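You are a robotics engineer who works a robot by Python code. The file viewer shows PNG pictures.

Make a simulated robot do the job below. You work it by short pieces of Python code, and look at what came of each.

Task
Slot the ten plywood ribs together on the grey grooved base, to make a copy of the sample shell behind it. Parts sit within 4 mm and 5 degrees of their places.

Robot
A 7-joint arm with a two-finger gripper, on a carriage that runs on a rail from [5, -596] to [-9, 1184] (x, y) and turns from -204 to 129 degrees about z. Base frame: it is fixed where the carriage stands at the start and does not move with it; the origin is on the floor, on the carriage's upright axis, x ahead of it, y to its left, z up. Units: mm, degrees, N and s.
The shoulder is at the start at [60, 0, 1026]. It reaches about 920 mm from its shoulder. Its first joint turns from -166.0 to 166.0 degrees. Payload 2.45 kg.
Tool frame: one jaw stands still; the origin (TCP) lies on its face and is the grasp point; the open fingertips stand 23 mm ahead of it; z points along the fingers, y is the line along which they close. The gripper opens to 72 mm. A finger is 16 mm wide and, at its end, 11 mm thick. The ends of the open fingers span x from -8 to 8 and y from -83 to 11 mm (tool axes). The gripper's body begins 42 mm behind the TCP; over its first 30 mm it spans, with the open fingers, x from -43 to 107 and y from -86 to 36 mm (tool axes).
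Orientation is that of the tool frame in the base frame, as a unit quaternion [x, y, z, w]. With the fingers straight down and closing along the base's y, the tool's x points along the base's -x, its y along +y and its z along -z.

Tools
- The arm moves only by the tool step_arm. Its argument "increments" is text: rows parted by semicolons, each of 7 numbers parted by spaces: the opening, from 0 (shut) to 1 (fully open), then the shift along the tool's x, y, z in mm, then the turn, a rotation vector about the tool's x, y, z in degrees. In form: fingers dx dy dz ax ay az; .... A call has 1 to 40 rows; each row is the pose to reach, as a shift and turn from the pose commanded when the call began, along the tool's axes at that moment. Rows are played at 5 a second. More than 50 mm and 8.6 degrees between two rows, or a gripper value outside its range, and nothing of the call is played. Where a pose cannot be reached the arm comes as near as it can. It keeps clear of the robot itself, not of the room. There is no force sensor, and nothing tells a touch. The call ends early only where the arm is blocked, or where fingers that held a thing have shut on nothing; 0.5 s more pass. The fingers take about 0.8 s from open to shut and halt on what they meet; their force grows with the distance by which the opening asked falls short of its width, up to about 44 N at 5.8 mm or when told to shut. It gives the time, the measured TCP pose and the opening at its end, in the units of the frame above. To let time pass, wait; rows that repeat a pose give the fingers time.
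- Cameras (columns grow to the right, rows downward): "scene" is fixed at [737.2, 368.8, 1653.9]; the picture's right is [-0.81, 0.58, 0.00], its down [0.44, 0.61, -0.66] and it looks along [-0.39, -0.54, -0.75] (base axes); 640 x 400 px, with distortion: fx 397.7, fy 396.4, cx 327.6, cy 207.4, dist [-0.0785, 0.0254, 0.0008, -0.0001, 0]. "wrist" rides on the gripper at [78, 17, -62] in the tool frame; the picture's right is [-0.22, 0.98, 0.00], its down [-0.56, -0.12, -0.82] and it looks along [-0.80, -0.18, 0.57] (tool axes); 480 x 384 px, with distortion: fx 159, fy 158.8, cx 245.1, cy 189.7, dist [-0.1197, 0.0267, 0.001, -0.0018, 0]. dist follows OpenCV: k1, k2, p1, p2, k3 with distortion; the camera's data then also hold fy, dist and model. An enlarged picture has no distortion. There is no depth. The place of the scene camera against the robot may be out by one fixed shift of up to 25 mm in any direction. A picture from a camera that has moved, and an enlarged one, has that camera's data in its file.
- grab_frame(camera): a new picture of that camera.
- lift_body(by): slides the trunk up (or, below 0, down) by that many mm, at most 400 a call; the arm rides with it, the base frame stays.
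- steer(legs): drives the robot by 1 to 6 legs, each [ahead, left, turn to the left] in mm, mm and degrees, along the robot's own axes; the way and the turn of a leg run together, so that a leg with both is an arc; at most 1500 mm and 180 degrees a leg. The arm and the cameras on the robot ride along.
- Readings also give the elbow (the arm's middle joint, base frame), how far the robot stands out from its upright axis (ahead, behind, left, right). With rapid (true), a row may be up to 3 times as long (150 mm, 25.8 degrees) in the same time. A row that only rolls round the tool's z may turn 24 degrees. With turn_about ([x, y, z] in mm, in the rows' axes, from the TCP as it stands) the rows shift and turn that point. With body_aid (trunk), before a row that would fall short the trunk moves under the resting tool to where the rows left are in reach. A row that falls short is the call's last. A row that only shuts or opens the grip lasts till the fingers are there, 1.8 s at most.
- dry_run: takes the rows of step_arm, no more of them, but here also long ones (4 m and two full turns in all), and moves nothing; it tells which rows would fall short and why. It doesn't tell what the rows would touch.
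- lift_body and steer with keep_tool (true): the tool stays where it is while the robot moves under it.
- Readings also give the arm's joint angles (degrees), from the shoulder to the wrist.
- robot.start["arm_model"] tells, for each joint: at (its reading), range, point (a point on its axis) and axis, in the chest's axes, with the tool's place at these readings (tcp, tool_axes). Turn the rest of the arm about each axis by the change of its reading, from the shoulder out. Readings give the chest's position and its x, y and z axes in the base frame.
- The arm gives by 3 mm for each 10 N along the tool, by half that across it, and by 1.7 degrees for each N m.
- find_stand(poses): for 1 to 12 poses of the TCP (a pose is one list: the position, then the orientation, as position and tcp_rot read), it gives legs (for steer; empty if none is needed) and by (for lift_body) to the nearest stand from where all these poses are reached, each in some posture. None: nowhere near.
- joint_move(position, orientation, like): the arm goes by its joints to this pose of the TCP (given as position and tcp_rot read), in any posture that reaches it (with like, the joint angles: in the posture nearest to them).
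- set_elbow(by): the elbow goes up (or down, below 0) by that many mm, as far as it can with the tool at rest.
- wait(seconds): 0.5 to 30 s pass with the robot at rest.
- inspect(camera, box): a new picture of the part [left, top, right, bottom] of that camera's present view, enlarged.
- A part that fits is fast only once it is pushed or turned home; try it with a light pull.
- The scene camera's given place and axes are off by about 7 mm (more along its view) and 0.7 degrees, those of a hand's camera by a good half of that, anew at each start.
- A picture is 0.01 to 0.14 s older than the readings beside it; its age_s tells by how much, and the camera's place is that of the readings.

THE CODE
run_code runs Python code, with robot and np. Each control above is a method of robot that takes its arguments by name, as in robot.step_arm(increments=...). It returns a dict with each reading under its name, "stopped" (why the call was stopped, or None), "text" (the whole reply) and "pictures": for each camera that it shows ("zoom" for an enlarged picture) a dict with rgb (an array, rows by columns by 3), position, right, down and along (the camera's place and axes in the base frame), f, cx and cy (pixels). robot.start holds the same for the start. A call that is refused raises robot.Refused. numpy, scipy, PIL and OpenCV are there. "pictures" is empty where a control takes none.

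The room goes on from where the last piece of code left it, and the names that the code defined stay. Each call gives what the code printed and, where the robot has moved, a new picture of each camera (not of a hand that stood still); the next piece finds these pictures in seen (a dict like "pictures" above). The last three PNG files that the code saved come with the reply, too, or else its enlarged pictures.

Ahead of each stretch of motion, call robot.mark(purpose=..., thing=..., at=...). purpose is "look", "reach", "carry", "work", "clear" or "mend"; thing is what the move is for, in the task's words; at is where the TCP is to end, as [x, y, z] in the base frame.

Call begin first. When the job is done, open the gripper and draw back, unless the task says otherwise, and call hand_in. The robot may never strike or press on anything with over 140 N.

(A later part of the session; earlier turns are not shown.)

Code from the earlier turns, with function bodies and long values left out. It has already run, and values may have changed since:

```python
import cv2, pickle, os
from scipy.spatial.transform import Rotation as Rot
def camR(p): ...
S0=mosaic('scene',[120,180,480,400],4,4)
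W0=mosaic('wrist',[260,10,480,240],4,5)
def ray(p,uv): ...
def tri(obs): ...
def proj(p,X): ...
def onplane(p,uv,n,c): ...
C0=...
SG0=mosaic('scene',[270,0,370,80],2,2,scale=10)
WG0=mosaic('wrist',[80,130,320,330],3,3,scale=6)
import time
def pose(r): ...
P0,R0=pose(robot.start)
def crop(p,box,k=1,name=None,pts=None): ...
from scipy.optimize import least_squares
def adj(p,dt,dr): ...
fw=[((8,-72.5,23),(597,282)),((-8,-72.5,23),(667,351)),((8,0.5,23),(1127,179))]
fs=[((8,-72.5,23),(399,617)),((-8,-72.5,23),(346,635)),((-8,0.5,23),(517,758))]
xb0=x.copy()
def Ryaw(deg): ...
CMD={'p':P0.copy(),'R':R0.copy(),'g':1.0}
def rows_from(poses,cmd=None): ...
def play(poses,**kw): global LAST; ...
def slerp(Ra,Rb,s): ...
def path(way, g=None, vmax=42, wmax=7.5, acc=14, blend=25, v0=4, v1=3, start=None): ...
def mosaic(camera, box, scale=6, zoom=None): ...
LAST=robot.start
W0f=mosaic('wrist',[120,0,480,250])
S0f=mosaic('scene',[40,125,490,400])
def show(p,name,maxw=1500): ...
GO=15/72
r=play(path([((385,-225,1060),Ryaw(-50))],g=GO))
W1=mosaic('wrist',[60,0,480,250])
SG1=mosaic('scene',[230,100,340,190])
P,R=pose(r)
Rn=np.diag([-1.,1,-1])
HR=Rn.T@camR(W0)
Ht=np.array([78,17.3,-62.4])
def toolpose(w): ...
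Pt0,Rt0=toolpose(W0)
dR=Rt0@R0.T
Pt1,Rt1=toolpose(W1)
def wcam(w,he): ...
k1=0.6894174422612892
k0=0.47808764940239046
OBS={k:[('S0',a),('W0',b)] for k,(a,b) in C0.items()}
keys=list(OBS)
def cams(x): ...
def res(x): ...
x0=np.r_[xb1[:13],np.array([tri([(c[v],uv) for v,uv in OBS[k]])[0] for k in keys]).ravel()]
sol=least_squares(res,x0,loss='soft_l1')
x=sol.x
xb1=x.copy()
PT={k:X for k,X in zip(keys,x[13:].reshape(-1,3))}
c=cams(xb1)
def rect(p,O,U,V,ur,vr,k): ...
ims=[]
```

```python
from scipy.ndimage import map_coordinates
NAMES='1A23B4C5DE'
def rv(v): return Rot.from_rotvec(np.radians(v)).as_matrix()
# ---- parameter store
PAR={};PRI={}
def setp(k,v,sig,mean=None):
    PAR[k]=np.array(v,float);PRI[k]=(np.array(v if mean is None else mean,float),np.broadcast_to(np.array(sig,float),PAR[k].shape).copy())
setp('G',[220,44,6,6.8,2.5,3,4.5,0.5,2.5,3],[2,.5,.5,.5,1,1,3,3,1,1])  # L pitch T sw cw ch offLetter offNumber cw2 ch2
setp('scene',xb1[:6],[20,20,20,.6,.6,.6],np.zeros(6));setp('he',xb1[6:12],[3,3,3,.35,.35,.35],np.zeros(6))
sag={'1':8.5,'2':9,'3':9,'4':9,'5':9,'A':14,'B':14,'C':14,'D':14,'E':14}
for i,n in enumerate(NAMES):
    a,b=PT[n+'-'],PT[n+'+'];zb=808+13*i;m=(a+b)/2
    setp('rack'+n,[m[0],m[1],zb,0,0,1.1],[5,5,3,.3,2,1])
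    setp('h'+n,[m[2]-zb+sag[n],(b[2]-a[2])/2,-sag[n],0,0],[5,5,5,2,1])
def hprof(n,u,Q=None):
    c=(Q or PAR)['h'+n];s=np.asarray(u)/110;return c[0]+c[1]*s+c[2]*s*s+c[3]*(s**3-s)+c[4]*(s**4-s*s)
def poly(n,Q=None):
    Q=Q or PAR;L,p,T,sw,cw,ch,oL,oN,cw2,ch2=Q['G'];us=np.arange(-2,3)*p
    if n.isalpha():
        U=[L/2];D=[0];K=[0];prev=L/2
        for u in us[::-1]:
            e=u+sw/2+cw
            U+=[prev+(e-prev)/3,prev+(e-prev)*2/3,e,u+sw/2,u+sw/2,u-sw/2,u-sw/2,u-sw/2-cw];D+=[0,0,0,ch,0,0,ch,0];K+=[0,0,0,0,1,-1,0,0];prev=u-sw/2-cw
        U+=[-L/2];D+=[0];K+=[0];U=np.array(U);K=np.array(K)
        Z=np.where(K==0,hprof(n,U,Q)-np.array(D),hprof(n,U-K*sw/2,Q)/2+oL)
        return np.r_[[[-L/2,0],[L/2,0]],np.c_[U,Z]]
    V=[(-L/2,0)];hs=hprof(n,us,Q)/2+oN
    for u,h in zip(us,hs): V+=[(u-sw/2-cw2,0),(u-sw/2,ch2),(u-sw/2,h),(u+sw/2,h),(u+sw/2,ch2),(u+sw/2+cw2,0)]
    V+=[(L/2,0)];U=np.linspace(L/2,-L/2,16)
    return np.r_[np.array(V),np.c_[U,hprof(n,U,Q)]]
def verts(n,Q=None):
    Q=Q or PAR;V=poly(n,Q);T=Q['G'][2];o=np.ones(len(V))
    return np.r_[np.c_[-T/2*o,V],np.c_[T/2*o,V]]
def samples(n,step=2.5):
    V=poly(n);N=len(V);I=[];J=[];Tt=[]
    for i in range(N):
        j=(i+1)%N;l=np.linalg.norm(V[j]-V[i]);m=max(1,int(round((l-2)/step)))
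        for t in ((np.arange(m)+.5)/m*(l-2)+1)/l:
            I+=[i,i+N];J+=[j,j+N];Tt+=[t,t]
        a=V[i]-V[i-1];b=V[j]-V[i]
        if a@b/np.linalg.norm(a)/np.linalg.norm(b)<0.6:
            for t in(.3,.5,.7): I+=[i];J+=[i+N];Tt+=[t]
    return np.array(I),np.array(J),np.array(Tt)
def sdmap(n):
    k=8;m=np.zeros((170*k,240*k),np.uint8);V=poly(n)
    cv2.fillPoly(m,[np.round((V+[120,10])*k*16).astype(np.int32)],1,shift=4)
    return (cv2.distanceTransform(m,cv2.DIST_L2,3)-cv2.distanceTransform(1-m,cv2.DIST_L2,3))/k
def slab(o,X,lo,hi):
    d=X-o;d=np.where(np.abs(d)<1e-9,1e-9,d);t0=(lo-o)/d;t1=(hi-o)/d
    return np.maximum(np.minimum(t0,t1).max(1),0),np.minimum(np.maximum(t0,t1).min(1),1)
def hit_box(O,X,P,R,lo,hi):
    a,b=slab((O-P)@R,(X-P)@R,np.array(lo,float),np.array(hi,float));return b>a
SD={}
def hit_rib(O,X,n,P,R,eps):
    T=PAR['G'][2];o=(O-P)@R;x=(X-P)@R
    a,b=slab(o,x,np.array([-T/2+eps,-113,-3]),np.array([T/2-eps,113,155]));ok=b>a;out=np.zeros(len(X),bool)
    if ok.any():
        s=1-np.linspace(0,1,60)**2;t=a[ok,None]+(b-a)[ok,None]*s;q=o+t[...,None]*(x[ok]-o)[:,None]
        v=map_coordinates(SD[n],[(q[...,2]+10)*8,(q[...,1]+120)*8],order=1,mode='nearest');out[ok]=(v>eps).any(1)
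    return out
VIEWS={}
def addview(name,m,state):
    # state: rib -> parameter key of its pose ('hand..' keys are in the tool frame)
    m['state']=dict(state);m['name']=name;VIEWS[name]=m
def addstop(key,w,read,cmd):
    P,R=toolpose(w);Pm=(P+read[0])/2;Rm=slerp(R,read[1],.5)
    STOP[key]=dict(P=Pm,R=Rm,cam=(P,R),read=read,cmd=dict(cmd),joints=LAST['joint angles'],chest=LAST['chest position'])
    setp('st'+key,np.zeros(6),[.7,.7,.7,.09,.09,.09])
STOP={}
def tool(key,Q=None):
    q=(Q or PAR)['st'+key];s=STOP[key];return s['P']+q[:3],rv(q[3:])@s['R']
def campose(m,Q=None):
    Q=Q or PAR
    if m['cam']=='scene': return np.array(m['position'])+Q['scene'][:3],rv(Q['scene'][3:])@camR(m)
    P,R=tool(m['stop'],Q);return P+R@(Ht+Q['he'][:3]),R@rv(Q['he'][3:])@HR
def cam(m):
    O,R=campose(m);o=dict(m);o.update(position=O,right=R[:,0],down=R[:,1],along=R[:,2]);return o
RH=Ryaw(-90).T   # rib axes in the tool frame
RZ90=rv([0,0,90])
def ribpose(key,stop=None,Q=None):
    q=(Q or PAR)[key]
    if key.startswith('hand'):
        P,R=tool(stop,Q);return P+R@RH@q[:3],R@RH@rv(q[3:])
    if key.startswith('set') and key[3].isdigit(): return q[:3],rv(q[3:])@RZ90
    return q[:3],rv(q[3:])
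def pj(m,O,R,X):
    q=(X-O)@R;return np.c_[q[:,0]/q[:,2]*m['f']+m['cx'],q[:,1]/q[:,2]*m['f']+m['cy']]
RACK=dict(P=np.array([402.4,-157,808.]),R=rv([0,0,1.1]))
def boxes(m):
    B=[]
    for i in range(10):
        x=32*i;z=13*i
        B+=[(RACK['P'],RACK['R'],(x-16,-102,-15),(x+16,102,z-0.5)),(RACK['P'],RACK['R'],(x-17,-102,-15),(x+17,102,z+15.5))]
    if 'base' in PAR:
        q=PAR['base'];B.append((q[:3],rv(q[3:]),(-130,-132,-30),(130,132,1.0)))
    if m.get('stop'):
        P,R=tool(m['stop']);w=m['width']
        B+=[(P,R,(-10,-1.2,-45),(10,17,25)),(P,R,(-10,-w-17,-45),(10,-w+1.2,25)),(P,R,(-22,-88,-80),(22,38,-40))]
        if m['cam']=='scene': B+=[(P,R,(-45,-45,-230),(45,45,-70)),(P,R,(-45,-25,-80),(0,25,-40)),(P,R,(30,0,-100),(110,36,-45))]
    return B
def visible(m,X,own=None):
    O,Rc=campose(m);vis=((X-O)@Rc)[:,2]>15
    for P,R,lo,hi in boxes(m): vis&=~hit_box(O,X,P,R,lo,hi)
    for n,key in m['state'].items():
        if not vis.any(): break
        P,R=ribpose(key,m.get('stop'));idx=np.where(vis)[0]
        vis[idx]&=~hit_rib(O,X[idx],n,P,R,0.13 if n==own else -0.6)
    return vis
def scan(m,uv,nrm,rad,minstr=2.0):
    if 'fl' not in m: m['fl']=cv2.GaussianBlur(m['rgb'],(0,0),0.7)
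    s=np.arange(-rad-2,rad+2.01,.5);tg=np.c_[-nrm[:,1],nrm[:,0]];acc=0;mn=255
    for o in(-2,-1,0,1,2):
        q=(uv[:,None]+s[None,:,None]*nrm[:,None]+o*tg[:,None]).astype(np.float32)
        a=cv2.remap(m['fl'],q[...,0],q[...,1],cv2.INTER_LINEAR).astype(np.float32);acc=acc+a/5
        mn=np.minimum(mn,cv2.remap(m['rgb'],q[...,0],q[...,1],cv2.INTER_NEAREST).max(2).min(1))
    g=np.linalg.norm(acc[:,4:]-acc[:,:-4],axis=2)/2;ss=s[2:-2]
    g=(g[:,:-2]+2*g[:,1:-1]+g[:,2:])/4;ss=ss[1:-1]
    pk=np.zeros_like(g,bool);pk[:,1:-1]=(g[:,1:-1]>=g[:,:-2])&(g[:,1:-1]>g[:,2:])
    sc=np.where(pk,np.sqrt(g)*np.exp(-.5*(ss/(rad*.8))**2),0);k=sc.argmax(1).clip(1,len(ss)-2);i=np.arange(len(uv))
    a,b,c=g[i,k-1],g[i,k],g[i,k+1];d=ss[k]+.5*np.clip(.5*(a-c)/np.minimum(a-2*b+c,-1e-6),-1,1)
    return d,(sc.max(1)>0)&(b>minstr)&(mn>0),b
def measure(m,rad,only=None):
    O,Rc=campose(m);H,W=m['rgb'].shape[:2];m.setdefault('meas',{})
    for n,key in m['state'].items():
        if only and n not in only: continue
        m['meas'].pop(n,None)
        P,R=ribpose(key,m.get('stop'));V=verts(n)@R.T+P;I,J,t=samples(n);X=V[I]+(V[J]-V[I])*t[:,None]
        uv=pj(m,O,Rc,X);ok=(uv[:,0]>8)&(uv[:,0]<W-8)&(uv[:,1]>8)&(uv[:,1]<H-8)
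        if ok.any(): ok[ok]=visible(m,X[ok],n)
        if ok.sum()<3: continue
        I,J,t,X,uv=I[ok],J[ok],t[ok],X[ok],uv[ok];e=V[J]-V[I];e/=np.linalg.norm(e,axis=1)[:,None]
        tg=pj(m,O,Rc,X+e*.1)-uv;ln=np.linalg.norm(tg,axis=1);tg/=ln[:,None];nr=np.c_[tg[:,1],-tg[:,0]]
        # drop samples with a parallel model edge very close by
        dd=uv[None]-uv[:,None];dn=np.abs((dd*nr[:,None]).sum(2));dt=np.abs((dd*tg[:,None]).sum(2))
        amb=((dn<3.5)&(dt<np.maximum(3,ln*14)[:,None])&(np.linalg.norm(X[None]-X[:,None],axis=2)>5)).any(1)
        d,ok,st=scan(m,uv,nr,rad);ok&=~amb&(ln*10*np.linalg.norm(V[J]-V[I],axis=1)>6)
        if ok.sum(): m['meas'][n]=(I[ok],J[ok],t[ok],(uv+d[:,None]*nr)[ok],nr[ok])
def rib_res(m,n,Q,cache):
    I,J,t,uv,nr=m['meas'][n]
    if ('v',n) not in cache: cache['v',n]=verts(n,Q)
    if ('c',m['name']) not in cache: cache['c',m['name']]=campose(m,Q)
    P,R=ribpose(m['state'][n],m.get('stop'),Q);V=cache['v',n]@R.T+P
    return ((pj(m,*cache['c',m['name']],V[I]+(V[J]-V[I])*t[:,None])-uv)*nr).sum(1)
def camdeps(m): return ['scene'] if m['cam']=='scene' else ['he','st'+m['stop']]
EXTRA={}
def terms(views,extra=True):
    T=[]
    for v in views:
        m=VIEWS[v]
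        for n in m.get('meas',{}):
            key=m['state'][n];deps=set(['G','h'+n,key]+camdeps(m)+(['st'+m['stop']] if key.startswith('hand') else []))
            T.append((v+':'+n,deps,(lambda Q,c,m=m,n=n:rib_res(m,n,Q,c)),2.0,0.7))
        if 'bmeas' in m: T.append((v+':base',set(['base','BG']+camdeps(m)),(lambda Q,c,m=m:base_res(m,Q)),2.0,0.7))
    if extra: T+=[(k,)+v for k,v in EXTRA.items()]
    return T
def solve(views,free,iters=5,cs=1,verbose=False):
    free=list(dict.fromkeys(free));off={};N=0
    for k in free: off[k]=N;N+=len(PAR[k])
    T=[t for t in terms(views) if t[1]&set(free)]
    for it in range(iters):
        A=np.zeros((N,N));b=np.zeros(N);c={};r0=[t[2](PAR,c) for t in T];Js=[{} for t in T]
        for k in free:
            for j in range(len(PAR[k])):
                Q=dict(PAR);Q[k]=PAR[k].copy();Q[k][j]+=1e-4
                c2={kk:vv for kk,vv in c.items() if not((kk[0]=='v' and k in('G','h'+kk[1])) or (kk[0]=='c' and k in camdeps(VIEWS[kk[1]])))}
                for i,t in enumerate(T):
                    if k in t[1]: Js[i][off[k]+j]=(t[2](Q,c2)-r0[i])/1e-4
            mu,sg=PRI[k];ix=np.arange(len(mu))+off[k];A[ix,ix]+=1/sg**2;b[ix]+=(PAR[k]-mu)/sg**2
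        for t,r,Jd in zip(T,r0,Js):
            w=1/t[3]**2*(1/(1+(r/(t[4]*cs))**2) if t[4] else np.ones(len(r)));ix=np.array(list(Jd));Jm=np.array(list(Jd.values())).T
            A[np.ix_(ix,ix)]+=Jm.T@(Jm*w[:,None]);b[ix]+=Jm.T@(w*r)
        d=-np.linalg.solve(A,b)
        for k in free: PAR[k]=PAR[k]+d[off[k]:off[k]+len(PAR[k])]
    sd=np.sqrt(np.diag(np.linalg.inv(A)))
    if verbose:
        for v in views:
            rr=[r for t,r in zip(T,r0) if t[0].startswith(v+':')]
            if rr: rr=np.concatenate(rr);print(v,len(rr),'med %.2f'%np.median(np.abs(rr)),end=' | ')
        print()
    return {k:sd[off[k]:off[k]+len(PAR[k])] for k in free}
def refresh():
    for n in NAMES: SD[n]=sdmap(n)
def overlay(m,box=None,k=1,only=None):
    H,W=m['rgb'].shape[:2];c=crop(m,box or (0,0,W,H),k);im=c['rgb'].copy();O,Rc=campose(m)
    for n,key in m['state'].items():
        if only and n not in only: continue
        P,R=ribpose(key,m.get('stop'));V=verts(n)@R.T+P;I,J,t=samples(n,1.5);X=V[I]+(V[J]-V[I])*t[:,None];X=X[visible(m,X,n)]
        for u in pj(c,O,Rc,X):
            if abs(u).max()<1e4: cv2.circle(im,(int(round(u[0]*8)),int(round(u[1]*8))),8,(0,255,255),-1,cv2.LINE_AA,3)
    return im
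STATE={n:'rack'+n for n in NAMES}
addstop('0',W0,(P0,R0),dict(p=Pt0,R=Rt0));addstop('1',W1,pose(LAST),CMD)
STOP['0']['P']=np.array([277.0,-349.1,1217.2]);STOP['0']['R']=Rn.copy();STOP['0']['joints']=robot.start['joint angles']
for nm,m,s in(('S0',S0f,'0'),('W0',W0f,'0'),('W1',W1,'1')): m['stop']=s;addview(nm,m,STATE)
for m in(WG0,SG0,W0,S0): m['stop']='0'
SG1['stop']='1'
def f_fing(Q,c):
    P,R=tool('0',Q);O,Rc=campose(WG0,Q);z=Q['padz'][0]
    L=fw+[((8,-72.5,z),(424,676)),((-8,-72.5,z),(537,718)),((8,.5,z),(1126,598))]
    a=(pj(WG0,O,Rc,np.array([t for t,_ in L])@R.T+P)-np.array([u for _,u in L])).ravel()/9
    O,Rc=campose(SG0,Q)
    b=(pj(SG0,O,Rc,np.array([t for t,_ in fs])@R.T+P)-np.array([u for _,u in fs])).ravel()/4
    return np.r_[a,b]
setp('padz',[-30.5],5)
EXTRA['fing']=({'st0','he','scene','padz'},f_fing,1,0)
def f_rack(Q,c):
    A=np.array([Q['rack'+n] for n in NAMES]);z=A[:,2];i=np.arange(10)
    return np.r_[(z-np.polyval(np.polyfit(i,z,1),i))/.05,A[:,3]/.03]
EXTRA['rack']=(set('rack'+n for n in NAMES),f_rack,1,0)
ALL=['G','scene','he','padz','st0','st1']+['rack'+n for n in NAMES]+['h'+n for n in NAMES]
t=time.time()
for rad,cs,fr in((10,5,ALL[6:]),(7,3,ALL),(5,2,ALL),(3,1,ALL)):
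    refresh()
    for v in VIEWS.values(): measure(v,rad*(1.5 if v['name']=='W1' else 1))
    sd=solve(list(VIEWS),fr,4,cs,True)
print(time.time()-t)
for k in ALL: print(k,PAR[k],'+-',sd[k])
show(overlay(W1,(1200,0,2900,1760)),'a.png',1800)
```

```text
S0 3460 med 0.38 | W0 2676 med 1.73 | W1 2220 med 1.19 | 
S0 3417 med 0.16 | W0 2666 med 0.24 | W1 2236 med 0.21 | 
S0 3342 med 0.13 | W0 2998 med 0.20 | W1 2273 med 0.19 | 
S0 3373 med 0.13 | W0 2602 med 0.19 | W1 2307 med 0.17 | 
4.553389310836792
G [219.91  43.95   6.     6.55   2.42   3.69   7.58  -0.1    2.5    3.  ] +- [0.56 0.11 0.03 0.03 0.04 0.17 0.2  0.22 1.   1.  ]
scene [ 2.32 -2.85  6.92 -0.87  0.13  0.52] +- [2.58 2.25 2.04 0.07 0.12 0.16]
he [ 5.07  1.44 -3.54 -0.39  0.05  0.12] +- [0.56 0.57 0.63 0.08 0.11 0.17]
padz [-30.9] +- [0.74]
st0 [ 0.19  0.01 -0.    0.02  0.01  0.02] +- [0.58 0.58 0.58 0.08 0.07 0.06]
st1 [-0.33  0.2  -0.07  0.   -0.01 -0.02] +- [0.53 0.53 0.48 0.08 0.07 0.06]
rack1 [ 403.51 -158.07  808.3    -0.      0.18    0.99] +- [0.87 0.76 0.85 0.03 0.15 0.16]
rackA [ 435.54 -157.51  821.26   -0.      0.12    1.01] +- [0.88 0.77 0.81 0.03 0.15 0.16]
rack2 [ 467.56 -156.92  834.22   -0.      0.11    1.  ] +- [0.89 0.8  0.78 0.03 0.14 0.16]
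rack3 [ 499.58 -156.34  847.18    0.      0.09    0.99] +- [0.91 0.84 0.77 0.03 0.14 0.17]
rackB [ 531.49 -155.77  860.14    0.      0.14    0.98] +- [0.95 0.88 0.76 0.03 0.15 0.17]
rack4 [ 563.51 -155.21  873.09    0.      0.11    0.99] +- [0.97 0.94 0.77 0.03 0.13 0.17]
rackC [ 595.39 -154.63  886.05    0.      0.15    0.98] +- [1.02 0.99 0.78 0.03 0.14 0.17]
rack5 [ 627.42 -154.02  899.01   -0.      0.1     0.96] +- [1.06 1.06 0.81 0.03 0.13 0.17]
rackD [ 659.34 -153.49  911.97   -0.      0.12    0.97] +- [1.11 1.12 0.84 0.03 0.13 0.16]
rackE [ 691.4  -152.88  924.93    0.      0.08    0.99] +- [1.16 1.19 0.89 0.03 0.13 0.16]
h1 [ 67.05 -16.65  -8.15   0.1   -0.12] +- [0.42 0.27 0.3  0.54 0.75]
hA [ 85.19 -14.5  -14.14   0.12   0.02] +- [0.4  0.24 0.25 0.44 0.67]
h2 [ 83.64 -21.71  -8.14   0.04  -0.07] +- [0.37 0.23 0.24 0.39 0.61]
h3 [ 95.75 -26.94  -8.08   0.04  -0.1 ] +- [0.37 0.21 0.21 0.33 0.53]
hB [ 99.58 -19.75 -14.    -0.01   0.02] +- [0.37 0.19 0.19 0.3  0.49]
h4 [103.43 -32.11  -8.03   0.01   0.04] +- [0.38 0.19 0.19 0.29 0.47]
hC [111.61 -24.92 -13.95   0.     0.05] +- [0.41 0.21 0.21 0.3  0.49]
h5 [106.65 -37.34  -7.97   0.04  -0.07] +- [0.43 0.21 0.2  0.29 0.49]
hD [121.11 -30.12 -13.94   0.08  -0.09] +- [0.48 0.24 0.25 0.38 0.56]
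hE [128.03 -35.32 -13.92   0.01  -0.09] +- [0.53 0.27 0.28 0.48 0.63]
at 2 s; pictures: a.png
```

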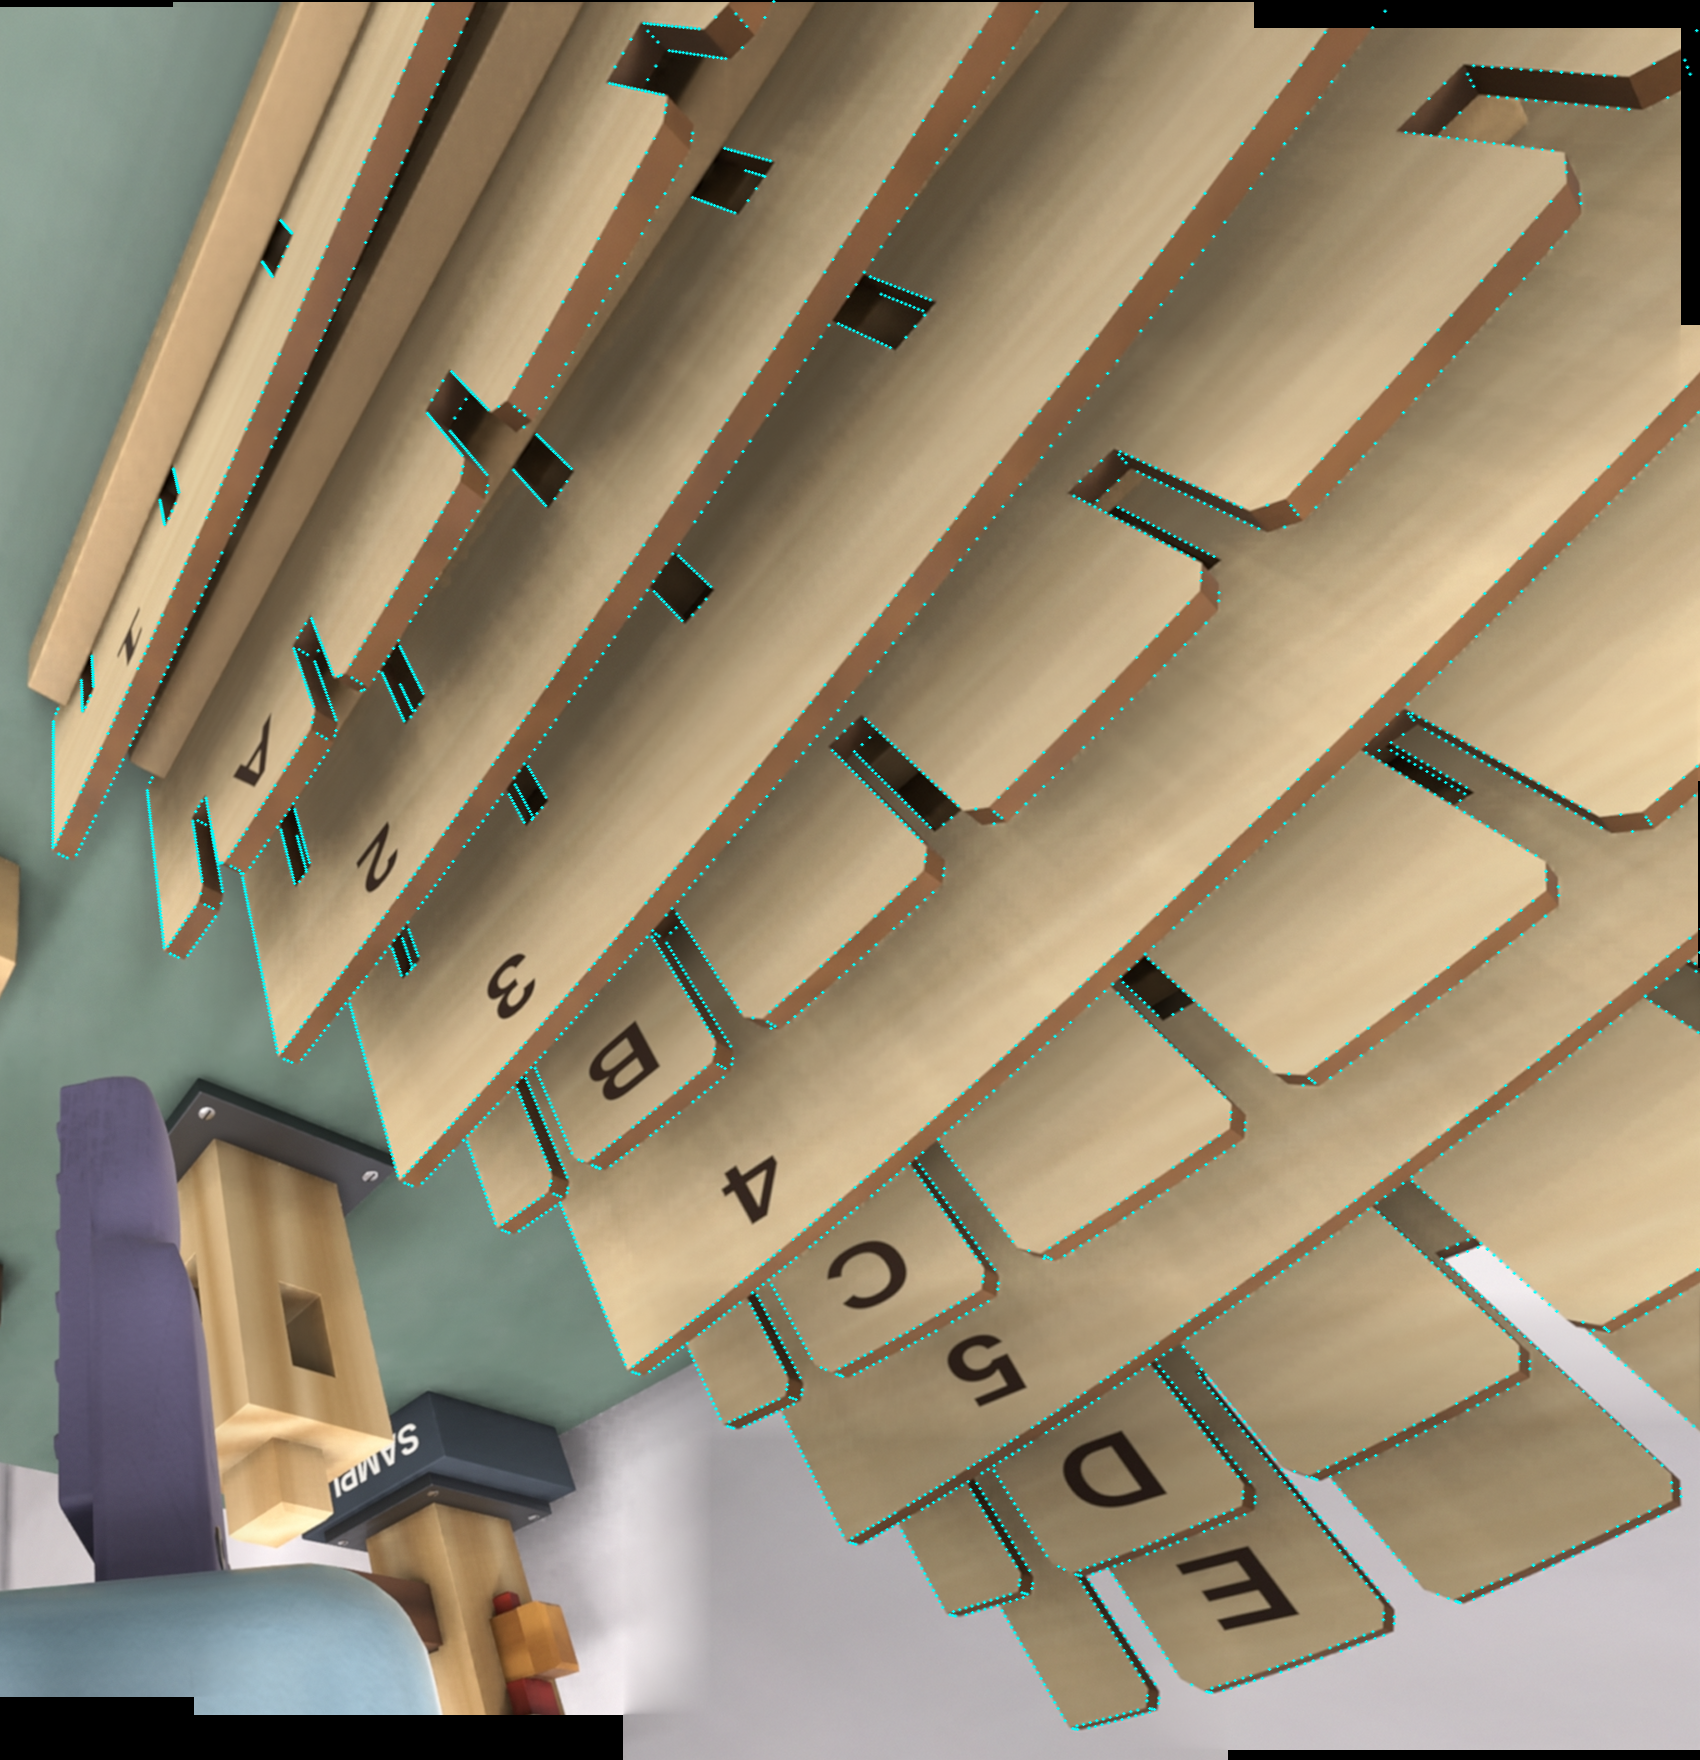

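```python
setp('G',[220,44,6,6.6,2.45,3.7,7.6,-0.1,2.5,3.5],[.01,.01,.01,.2,1,1,3,3,1,1])
for n in NAMES:
    setp('h'+n,np.r_[PAR['h'+n][:2],-14 if n.isalpha() else -8,0,0],[2,2,.05,.01,.01])
    q=PAR['rack'+n];setp('rack'+n,q,[5,5,3,.03,.03,1],np.r_[q[:3],0,0,q[5]])
for rad in(4,3):
    refresh()
    sd=solve(list(VIEWS),ALL,4,2,True)
    for v in VIEWS.values(): measure(v,rad)
sd=solve(list(VIEWS),ALL,4,1,True)
for k in ALL: print(k,PAR[k])
RACK=dict(P=PAR['rack1'][:3].copy(),R=rv([0,0,PAR['rack1'][5]]))
Rb=rv([0,0,1.0]);Ob=np.array([487.5,146,822.5])
a=rect(cam(S0f),Ob,Rb[:,0],-Rb[:,1],(-140,140),(-140,140),3.5);b=rect(cam(W0f),Ob,Rb[:,0],-Rb[:,1],(-140,140),(-140,140),3.5)
show(np.hstack([a,b]),'a.png',2000)
```

```text
S0 3373 med 0.13 | W0 2602 med 0.19 | W1 2307 med 0.19 | 
S0 3374 med 0.13 | W0 2389 med 0.18 | W1 2148 med 0.18 | 
S0 3370 med 0.13 | W0 2546 med 0.18 | W1 2241 med 0.18 | 
G [220.    44.     6.     6.56   2.42   3.73   7.56  -0.12   2.5    3.5 ]
scene [ 2.47 -2.44  7.51 -0.91  0.03  0.46]
he [ 5.14  1.5  -3.42 -0.42 -0.04  0.16]
padz [-30.86]
st0 [-0.05 -0.06 -0.06 -0.02 -0.01  0.02]
st1 [-0.12  0.11 -0.03  0.04 -0.04 -0.02]
rack1 [ 404.4  -158.22  808.17   -0.      0.      0.95]
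rackA [ 436.38 -157.66  821.2    -0.      0.      0.95]
rack2 [ 468.39 -157.09  834.21   -0.     -0.      0.95]
rack3 [ 500.39 -156.54  847.23   -0.     -0.      0.93]
rackB [ 532.36 -155.97  860.25    0.      0.      0.93]
rack4 [ 564.34 -155.44  873.27    0.      0.      0.93]
rackC [ 596.28 -154.87  886.29    0.      0.      0.92]
rack5 [ 628.24 -154.29  899.31   -0.     -0.      0.9 ]
rackD [ 660.19 -153.76  912.33   -0.      0.      0.92]
rackE [ 692.18 -153.16  925.35    0.     -0.      0.93]
h1 [ 67.05 -16.77  -8.     0.    -0.  ]
hA [ 85.18 -14.62 -14.     0.     0.  ]
h2 [ 83.64 -21.78  -8.     0.     0.  ]
h3 [ 95.78 -27.01  -8.     0.    -0.  ]
hB [ 99.63 -19.8  -14.    -0.     0.  ]
h4 [103.48 -32.17  -8.     0.     0.  ]
hC [111.69 -24.97 -14.    -0.     0.  ]
h5 [106.75 -37.44  -8.    -0.    -0.  ]
hD [121.22 -30.26 -14.    -0.    -0.  ]
hE [128.16 -35.41 -13.99  -0.    -0.  ]
at 2 s; pictures: a.png
```

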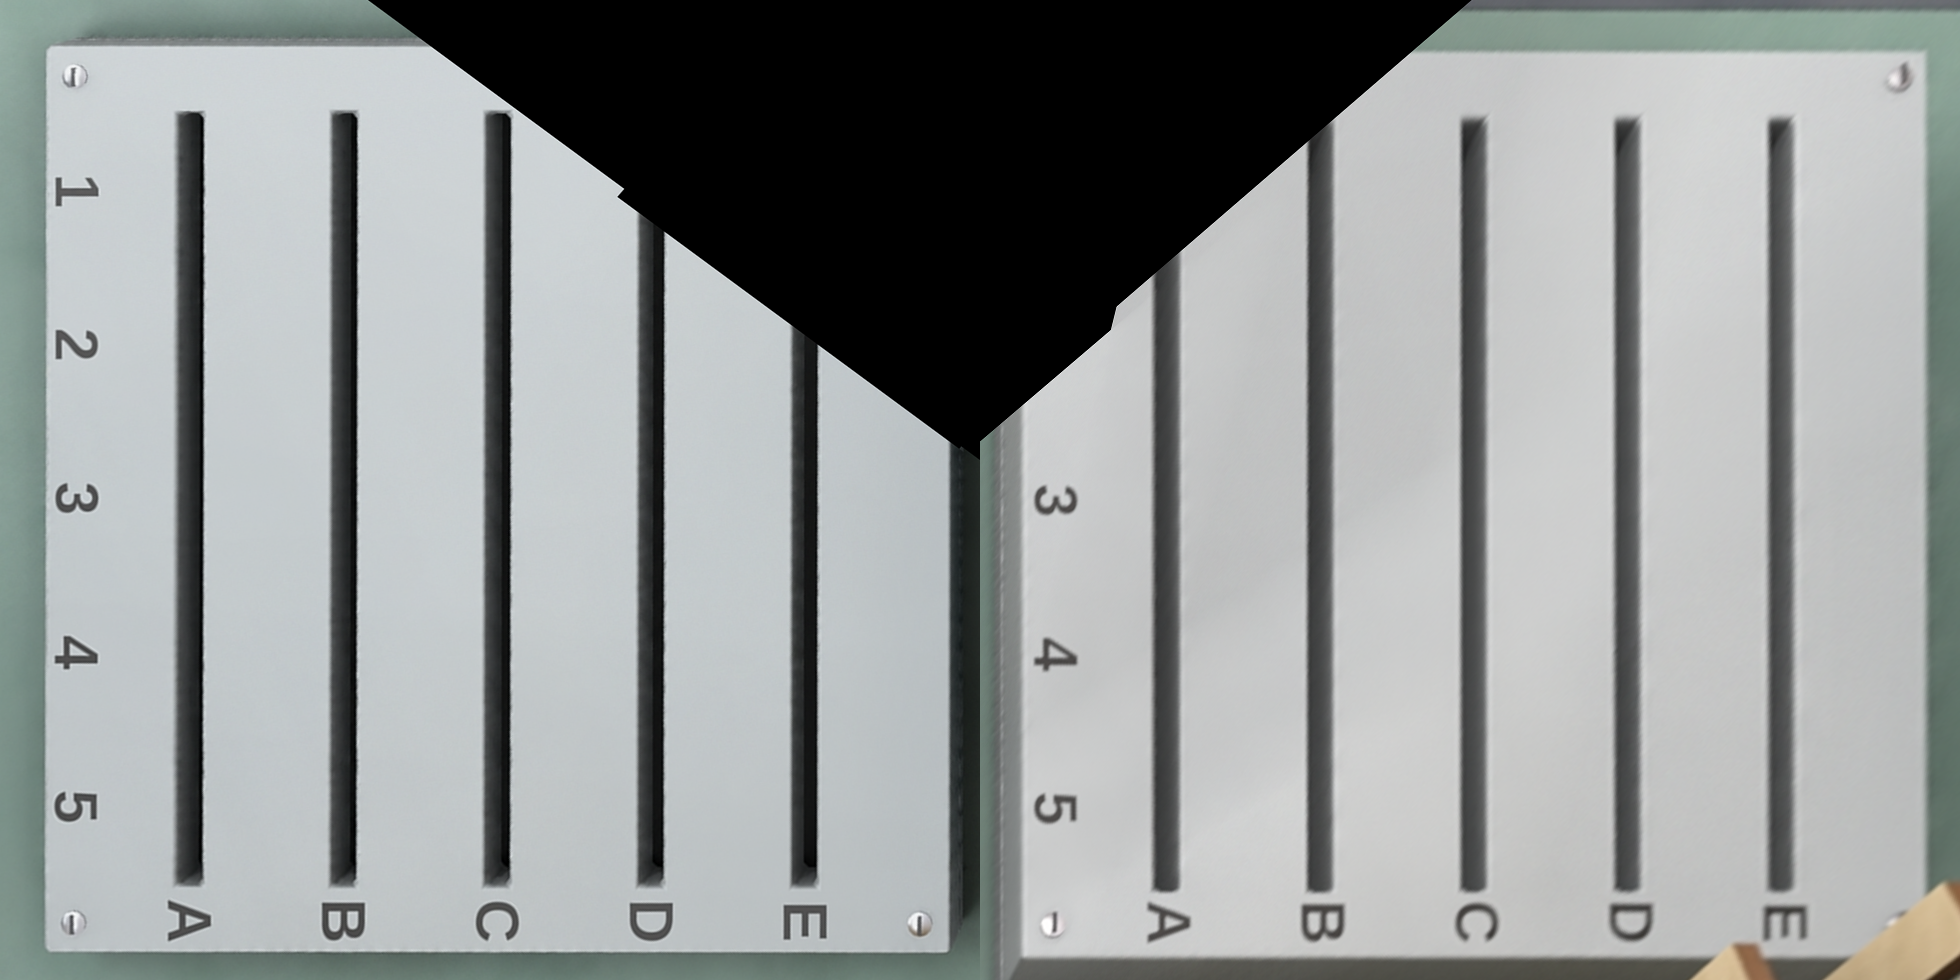

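```python
def base_edges(m,q,k=10):
    Rb=rv(q[3:]);c=cam(m);out=[]
    for i in range(-2,3):
        for y in range(-95,100,10):
            a=rect(c,q[:3],Rb[:,0],Rb[:,1],(44*i-9,44*i+9),(y-4,y+4),k).astype(float).mean(2)
            pr=a.mean(0)
            if a[:,:15].min()<120 or a[:,-15:].min()<120: continue
            th=(pr[:15].mean()+50)/2;ix=np.where(pr<th)[0];l,r=ix[0],ix[-1]
            l=l-(th-pr[l])/(pr[l-1]-pr[l]);r=r+(th-pr[r])/(pr[r+1]-pr[r])
            out.append((i,y,l/k-9,r/k-9))
    return np.array(out)
qb=np.array([489.6,143.5,822.5,0,0,0.95])
for m in(S0f,W0f):
    E=base_edges(m,qb);A=np.c_[np.ones(len(E)),E[:,0],E[:,1]/100]
    for j in(2,3):
        co=np.linalg.lstsq(A,E[:,j],rcond=None)[0];print(m['name'],np.round(co,3).tolist(),np.std(A@co-E[:,j]))
Rb=rv(qb[3:]);c=cam(S0f)
t1=np.hstack([rect(c,qb[:3],Rb[:,0],Rb[:,1],(44*i-10,44*i+10),(-120,-100),16) for i in range(-2,3)])
t2=np.hstack([rect(c,qb[:3],Rb[:,0],Rb[:,1],(44*i-10,44*i+10),(100,120),16) for i in range(-2,1)]+[rect(c,qb[:3],Rb[:,0],Rb[:,1],(-131,-111),(y,y+20),16) for y in(-131,111)])
im=np.vstack([t1,t2]).copy()
for x in range(160,1600,320): im[::4,x]=(255,0,0)
for y in(160,480): im[y,::4]=(255,0,0)
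show(im,'a.png',2000)
```

```text
S0 [-3.723, -0.08, 0.106] 0.06688032052192909
S0 [3.738, -0.129, 0.058] 0.02570758285764946
W0 [-4.701, -0.043, -0.077] 0.03791485926828645
W0 [2.114, -0.196, -0.1] 0.05485590610610039
at 2 s; pictures: a.png
```

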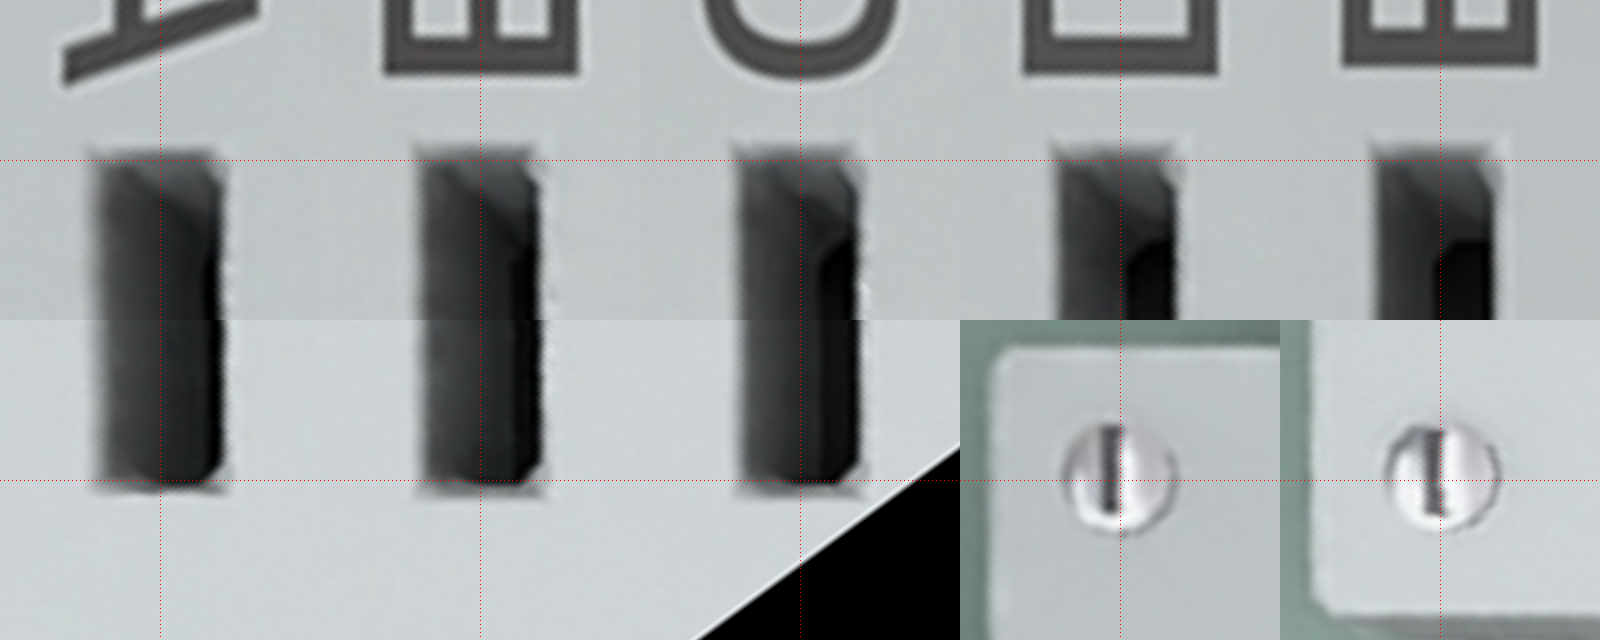

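```python
def centre_base(z):
    q=qb.copy();O=campose(S0f)[0];q[:3]=O+(q[:3]-O)*(z-O[2])/(q[2]-O[2])
    for it in range(2):
        E=base_edges(S0f,q);A=np.c_[np.ones(len(E)),E[:,0],E[:,1]/100];co=np.linalg.lstsq(A,E[:,2:].mean(1),rcond=None)[0]
        Rb=rv(q[3:]);q[:3]+=Rb[:,0]*co[0];q[5]-=np.degrees(co[2]/100)
        ee=[]
        for i in(-2,-1,0):
            pr=rect(cam(S0f),q[:3],Rb[:,0],Rb[:,1],(44*i-1.5,44*i+1.5),(-113,113),10).astype(float).mean((1,2))
            ix=np.where(pr<140)[0];ee.append((ix[0]/10-113-.05,ix[-1]/10-113+.05))
        q[:3]+=Rb[:,1]*np.mean(ee)
    return q,co,ee
def glyphs(m,q):
    Rb=rv(q[3:]);c=cam(m);k=10;pts=[]
    for cx_,cy_ in[(44*i,-121) for i in range(-2,3)]+[(-120.5,44*i) for i in range(-2,3)]:
        a=rect(c,q[:3],Rb[:,0],Rb[:,1],(cx_-7.6,cx_+7.6),(cy_-7.6,cy_+7.6),k).astype(np.float32).mean(2);a=cv2.GaussianBlur(a,(0,0),1.5)
        th=(np.percentile(a,70)+np.percentile(a,8))/2;gy,gx=np.gradient(a)
        for ct in cv2.findContours((a<th).astype(np.uint8),cv2.RETR_LIST,cv2.CHAIN_APPROX_NONE)[0]:
            ct=ct[:,0]
            if len(ct)<40: continue
            for j in range(0,len(ct),12):
                u,v=ct[j];g=np.array([gx[v,u],gy[v,u]]);n_=np.linalg.norm(g)
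                a1=ct[j]-ct[j-6];a2=ct[(j+6)%len(ct)]-ct[j]
                if a1@a2/np.linalg.norm(a1)/np.linalg.norm(a2)<.85 or n_<3: continue
                p=(np.array([u,v])+g/n_*(th-a[v,u])/n_)/k+[cx_-7.6,cy_-7.6];pts.append((*p,-g[1]/n_,g[0]/n_))
    return np.array(pts)
def build_base(GL):
    global BX,BT,BK
    X=[np.c_[GL[:,:2],np.zeros(len(GL))]];T=[np.c_[GL[:,2:],np.zeros(len(GL))]];K=np.zeros((len(GL),3,5));K[:,0,0]=1;K[:,1,1]=1;K=[K]
    for i in range(-2,3):
        for s in(-1,1):
            y=np.arange(-104,105,8.);o=np.ones(len(y));X.append(np.c_[44*i*o,y,0*o]);T.append(np.c_[0*o,o,0*o]);k=np.zeros((len(y),3,5));k[:,0,2]=s/2;k[:,2,4]=1;K.append(k)
            x=np.array([-1.,1]);o=np.ones(2);X.append(np.c_[44*i+x,0*o,0*o]);T.append(np.c_[o,0*o,0*o]);k=np.zeros((2,3,5));k[:,1,3]=s/2;k[:,2,4]=1;K.append(k)
    BX,BT,BK=np.vstack(X),np.vstack(T),np.vstack(K)
def base_pts(Q,idx=slice(None)):
    q=Q['base'];return (BX[idx]+BK[idx]@Q['BG'])@rv(q[3:]).T+q[:3]
def base_res(m,Q):
    idx,uv,nr,w=m['bmeas'];return ((pj(m,*campose(m,Q),base_pts(Q,idx))-uv)*nr).sum(1)*w
def measure_base(m,rad):
    m.pop('bmeas',None);O,Rc=campose(m);H,W=m['rgb'].shape[:2];X=base_pts(PAR);uv=pj(m,O,Rc,X)
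    d=O-X;dist=np.linalg.norm(d,axis=1)
    ok=(uv[:,0]>8)&(uv[:,0]<W-8)&(uv[:,1]>8)&(uv[:,1]<H-8)&visible(m,X+d/d[:,2:]*1.2)
    for n,key in m['state'].items():
        if key.startswith('set') and n.isalpha(): ok&=~((BK[:,2,4]==1)&(np.abs(BX[:,0]-44*('ABCDE'.index(n)-2))<5))
    idx=np.where(ok)[0]
    if len(idx)<5: return
    tg=pj(m,O,Rc,X[idx]+.1*BT[idx]@rv(PAR['base'][3:]).T)-uv[idx];tg/=np.linalg.norm(tg,axis=1)[:,None];nr=np.c_[tg[:,1],-tg[:,0]]
    dd,ok,_=scan(m,uv[idx],nr,rad,4)
    w=np.where(BK[idx,2,4]==1,1/np.sqrt(1+(0.7*m['f']/dist[idx])**2),1.)
    m['bmeas']=(idx[ok],(uv[idx]+dd[:,None]*nr)[ok],nr[ok],w[ok])
z=821.0
for it in range(3):
    q,co,ee=centre_base(z);GL=glyphs(S0f,q);build_base(GL)
    setp('base',q,[3,3,3,.02,.02,1]);setp('BG',[0,0,7.4,221,-.5],[.05,.05,1,1,.3])
    ALL=['G','scene','he','padz','st0','st1','base','BG']+['rack'+n for n in NAMES]+['h'+n for n in NAMES]
    for v in VIEWS.values(): measure_base(v,2)
    sd=solve(list(VIEWS),ALL,4,1,True);print(q,co,ee);print(PAR['base'],sd['base'],PAR['BG'],len(GL));z=PAR['base'][2];qb=PAR['base'].copy()
for k in ALL[:11]: print(k,PAR[k])
```

```text
S0 3775 med 0.12 | W0 2744 med 0.20 | W1 2241 med 0.18 | 
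[489.16 143.15 821.     0.     0.     0.9 ] [ 0.   -0.03  0.  ] [(np.float64(-110.95), np.float64(110.74999999999999)), (np.float64(-111.05), np.float64(110.95)), (np.float64(-110.95), np.float64(110.95))]
[489.1  142.99 820.69   0.     0.     0.89] [1.23 0.68 0.64 0.02 0.02 0.15] [ -0.   -0.    7.4 221.   -0.5] 405
S0 3778 med 0.12 | W0 2738 med 0.19 | W1 2241 med 0.18 | 
[489.1  143.01 820.69   0.     0.     0.9 ] [-0.   -0.02  0.  ] [(np.float64(-110.85), np.float64(110.85000000000001)), (np.float64(-111.05), np.float64(111.05)), (np.float64(-110.95), np.float64(111.05))]
[489.08 142.98 820.56   0.     0.     0.89] [1.23 0.68 0.64 0.02 0.02 0.15] [ -0.   -0.    7.4 221.   -0.5] 408
S0 3783 med 0.12 | W0 2735 med 0.19 | W1 2241 med 0.18 | 
[489.08 142.98 820.56   0.     0.     0.9 ] [-0.   -0.01 -0.  ] [(np.float64(-110.95), np.float64(110.85000000000001)), (np.float64(-111.05), np.float64(111.05)), (np.float64(-110.95), np.float64(111.05))]
[489.06 142.98 820.52   0.     0.     0.89] [1.23 0.68 0.64 0.02 0.02 0.15] [ -0.    0.    7.4 221.   -0.5] 413
G [220.    44.     6.     6.56   2.42   3.73   7.55  -0.12   2.5    3.5 ]
scene [ 2.48 -2.34  7.31 -0.92  0.03  0.46]
he [ 5.12  1.47 -3.39 -0.42 -0.05  0.15]
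padz [-30.85]
st0 [-0.06 -0.08 -0.09 -0.02 -0.02  0.02]
st1 [-0.11  0.13 -0.01  0.04 -0.04 -0.02]
base [489.06 142.98 820.52   0.     0.     0.89]
BG [ -0.    0.    7.4 221.   -0.5]
rack1 [ 404.42 -158.24  808.19   -0.      0.      0.95]
rackA [ 436.4  -157.67  821.21   -0.      0.      0.95]
rack2 [ 468.41 -157.1   834.23   -0.     -0.      0.94]
at 2 s; pictures: none, as the robot has not moved
```

```python
UG=-15.;DEP=4.
def grasp_pose(n,off=0.3,up=0):
    P,R=ribpose('rack'+n);R=rv([0,0,PAR['rack'+n][5]])
    return P+R@np.array([3+off,UG,hprof(n,UG)-DEP+up]),R@RH.T
NST=[1]
def snap(wbox=None,sbox=None,wscale=6):
    NST[0]+=1;k=str(NST[0]);out=[]
    w=mosaic('wrist',wbox,scale=wscale) if wbox else robot.grab_frame(camera='wrist')['pictures']['wrist']
    addstop(k,w,pose(LAST),CMD)
    if wbox: w['stop']=k;addview('W'+k,w,STATE);out.append('W'+k)
    if sbox: s=mosaic('scene',sbox);s['stop']=k;addview('S'+k,s,STATE);out.append('S'+k)
    return k,out
def fit(views,free,sched=((14,6),(8,3),(4,1.5),(3,1)),base=False,only=None):
    for i,(rad,cs) in enumerate(sched):
        for v in views:
            m=VIEWS[v];rr=rad if m['cam']=='wrist' else max(2.5,rad*.5)
            measure(m,rr,only)
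            if base: measure_base(m,min(rr,6))
        sd=solve(views,free,4,cs,i==len(sched)-1)
    return sd
def rerr(Ra,Rb): return Rot.from_matrix(Ra@Rb.T).as_rotvec(degrees=True)
def report(k):
    P,R=tool(k);s=STOP[k]
    print('stop',k,'tool',P,rerr(R,Ryaw(-90)) if abs(R[1,0])>.7 else rerr(R,Ryaw(0)),'\n  tool-cmd',P-s['cmd']['p'],rerr(R,s['cmd']['R']),' tool-read',P-s['read'][0],rerr(R,s['read'][1]),' tool-cam',P-s['cam'][0],rerr(R,s['cam'][1]))
p,R=grasp_pose('A',3,42)
r=play(path([(p+[0,0,35],R),(p,R)],blend=30))
k,vs=snap([130,0,480,250],[230,150,350,260])
sd=fit(vs,['st'+k]);report(k);report('1')
show(overlay(VIEWS['W'+k]),'a.png',1500)
```

```text
rows 9 stopped None | cmd [ 442.65 -172.57  946.1 ] read [ 440.8 -172.4  946.6] d [-1.85  0.17  0.5 ] drot [-0.08  0.08  0.18] w 14.6 t 4.8
W2 1055 med 0.28 | 
stop 2 tool [ 440.53 -173.4   946.07] [-0.02  0.24  1.08] 
  tool-cmd [-2.12 -0.82 -0.02] [-0.02  0.24  0.13]  tool-read [-0.27 -1.   -0.53] [ 0.06  0.16 -0.06]  tool-cam [ 0.33  0.66 -0.07] [-0.   -0.19 -0.07]
stop 1 tool [ 385.46 -224.2  1062.18] [-0.   -0.11 39.89] 
  tool-cmd [-1.05 -0.    0.16] [ 0.03  0.01 -0.11]  tool-read [-0.84  0.8   0.58] [-0.02  0.05  0.05]  tool-cam [ 0.62 -0.54 -0.6 ] [ 0.11 -0.13 -0.09]
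at 5 s; pictures: scene, wrist, a.png
```

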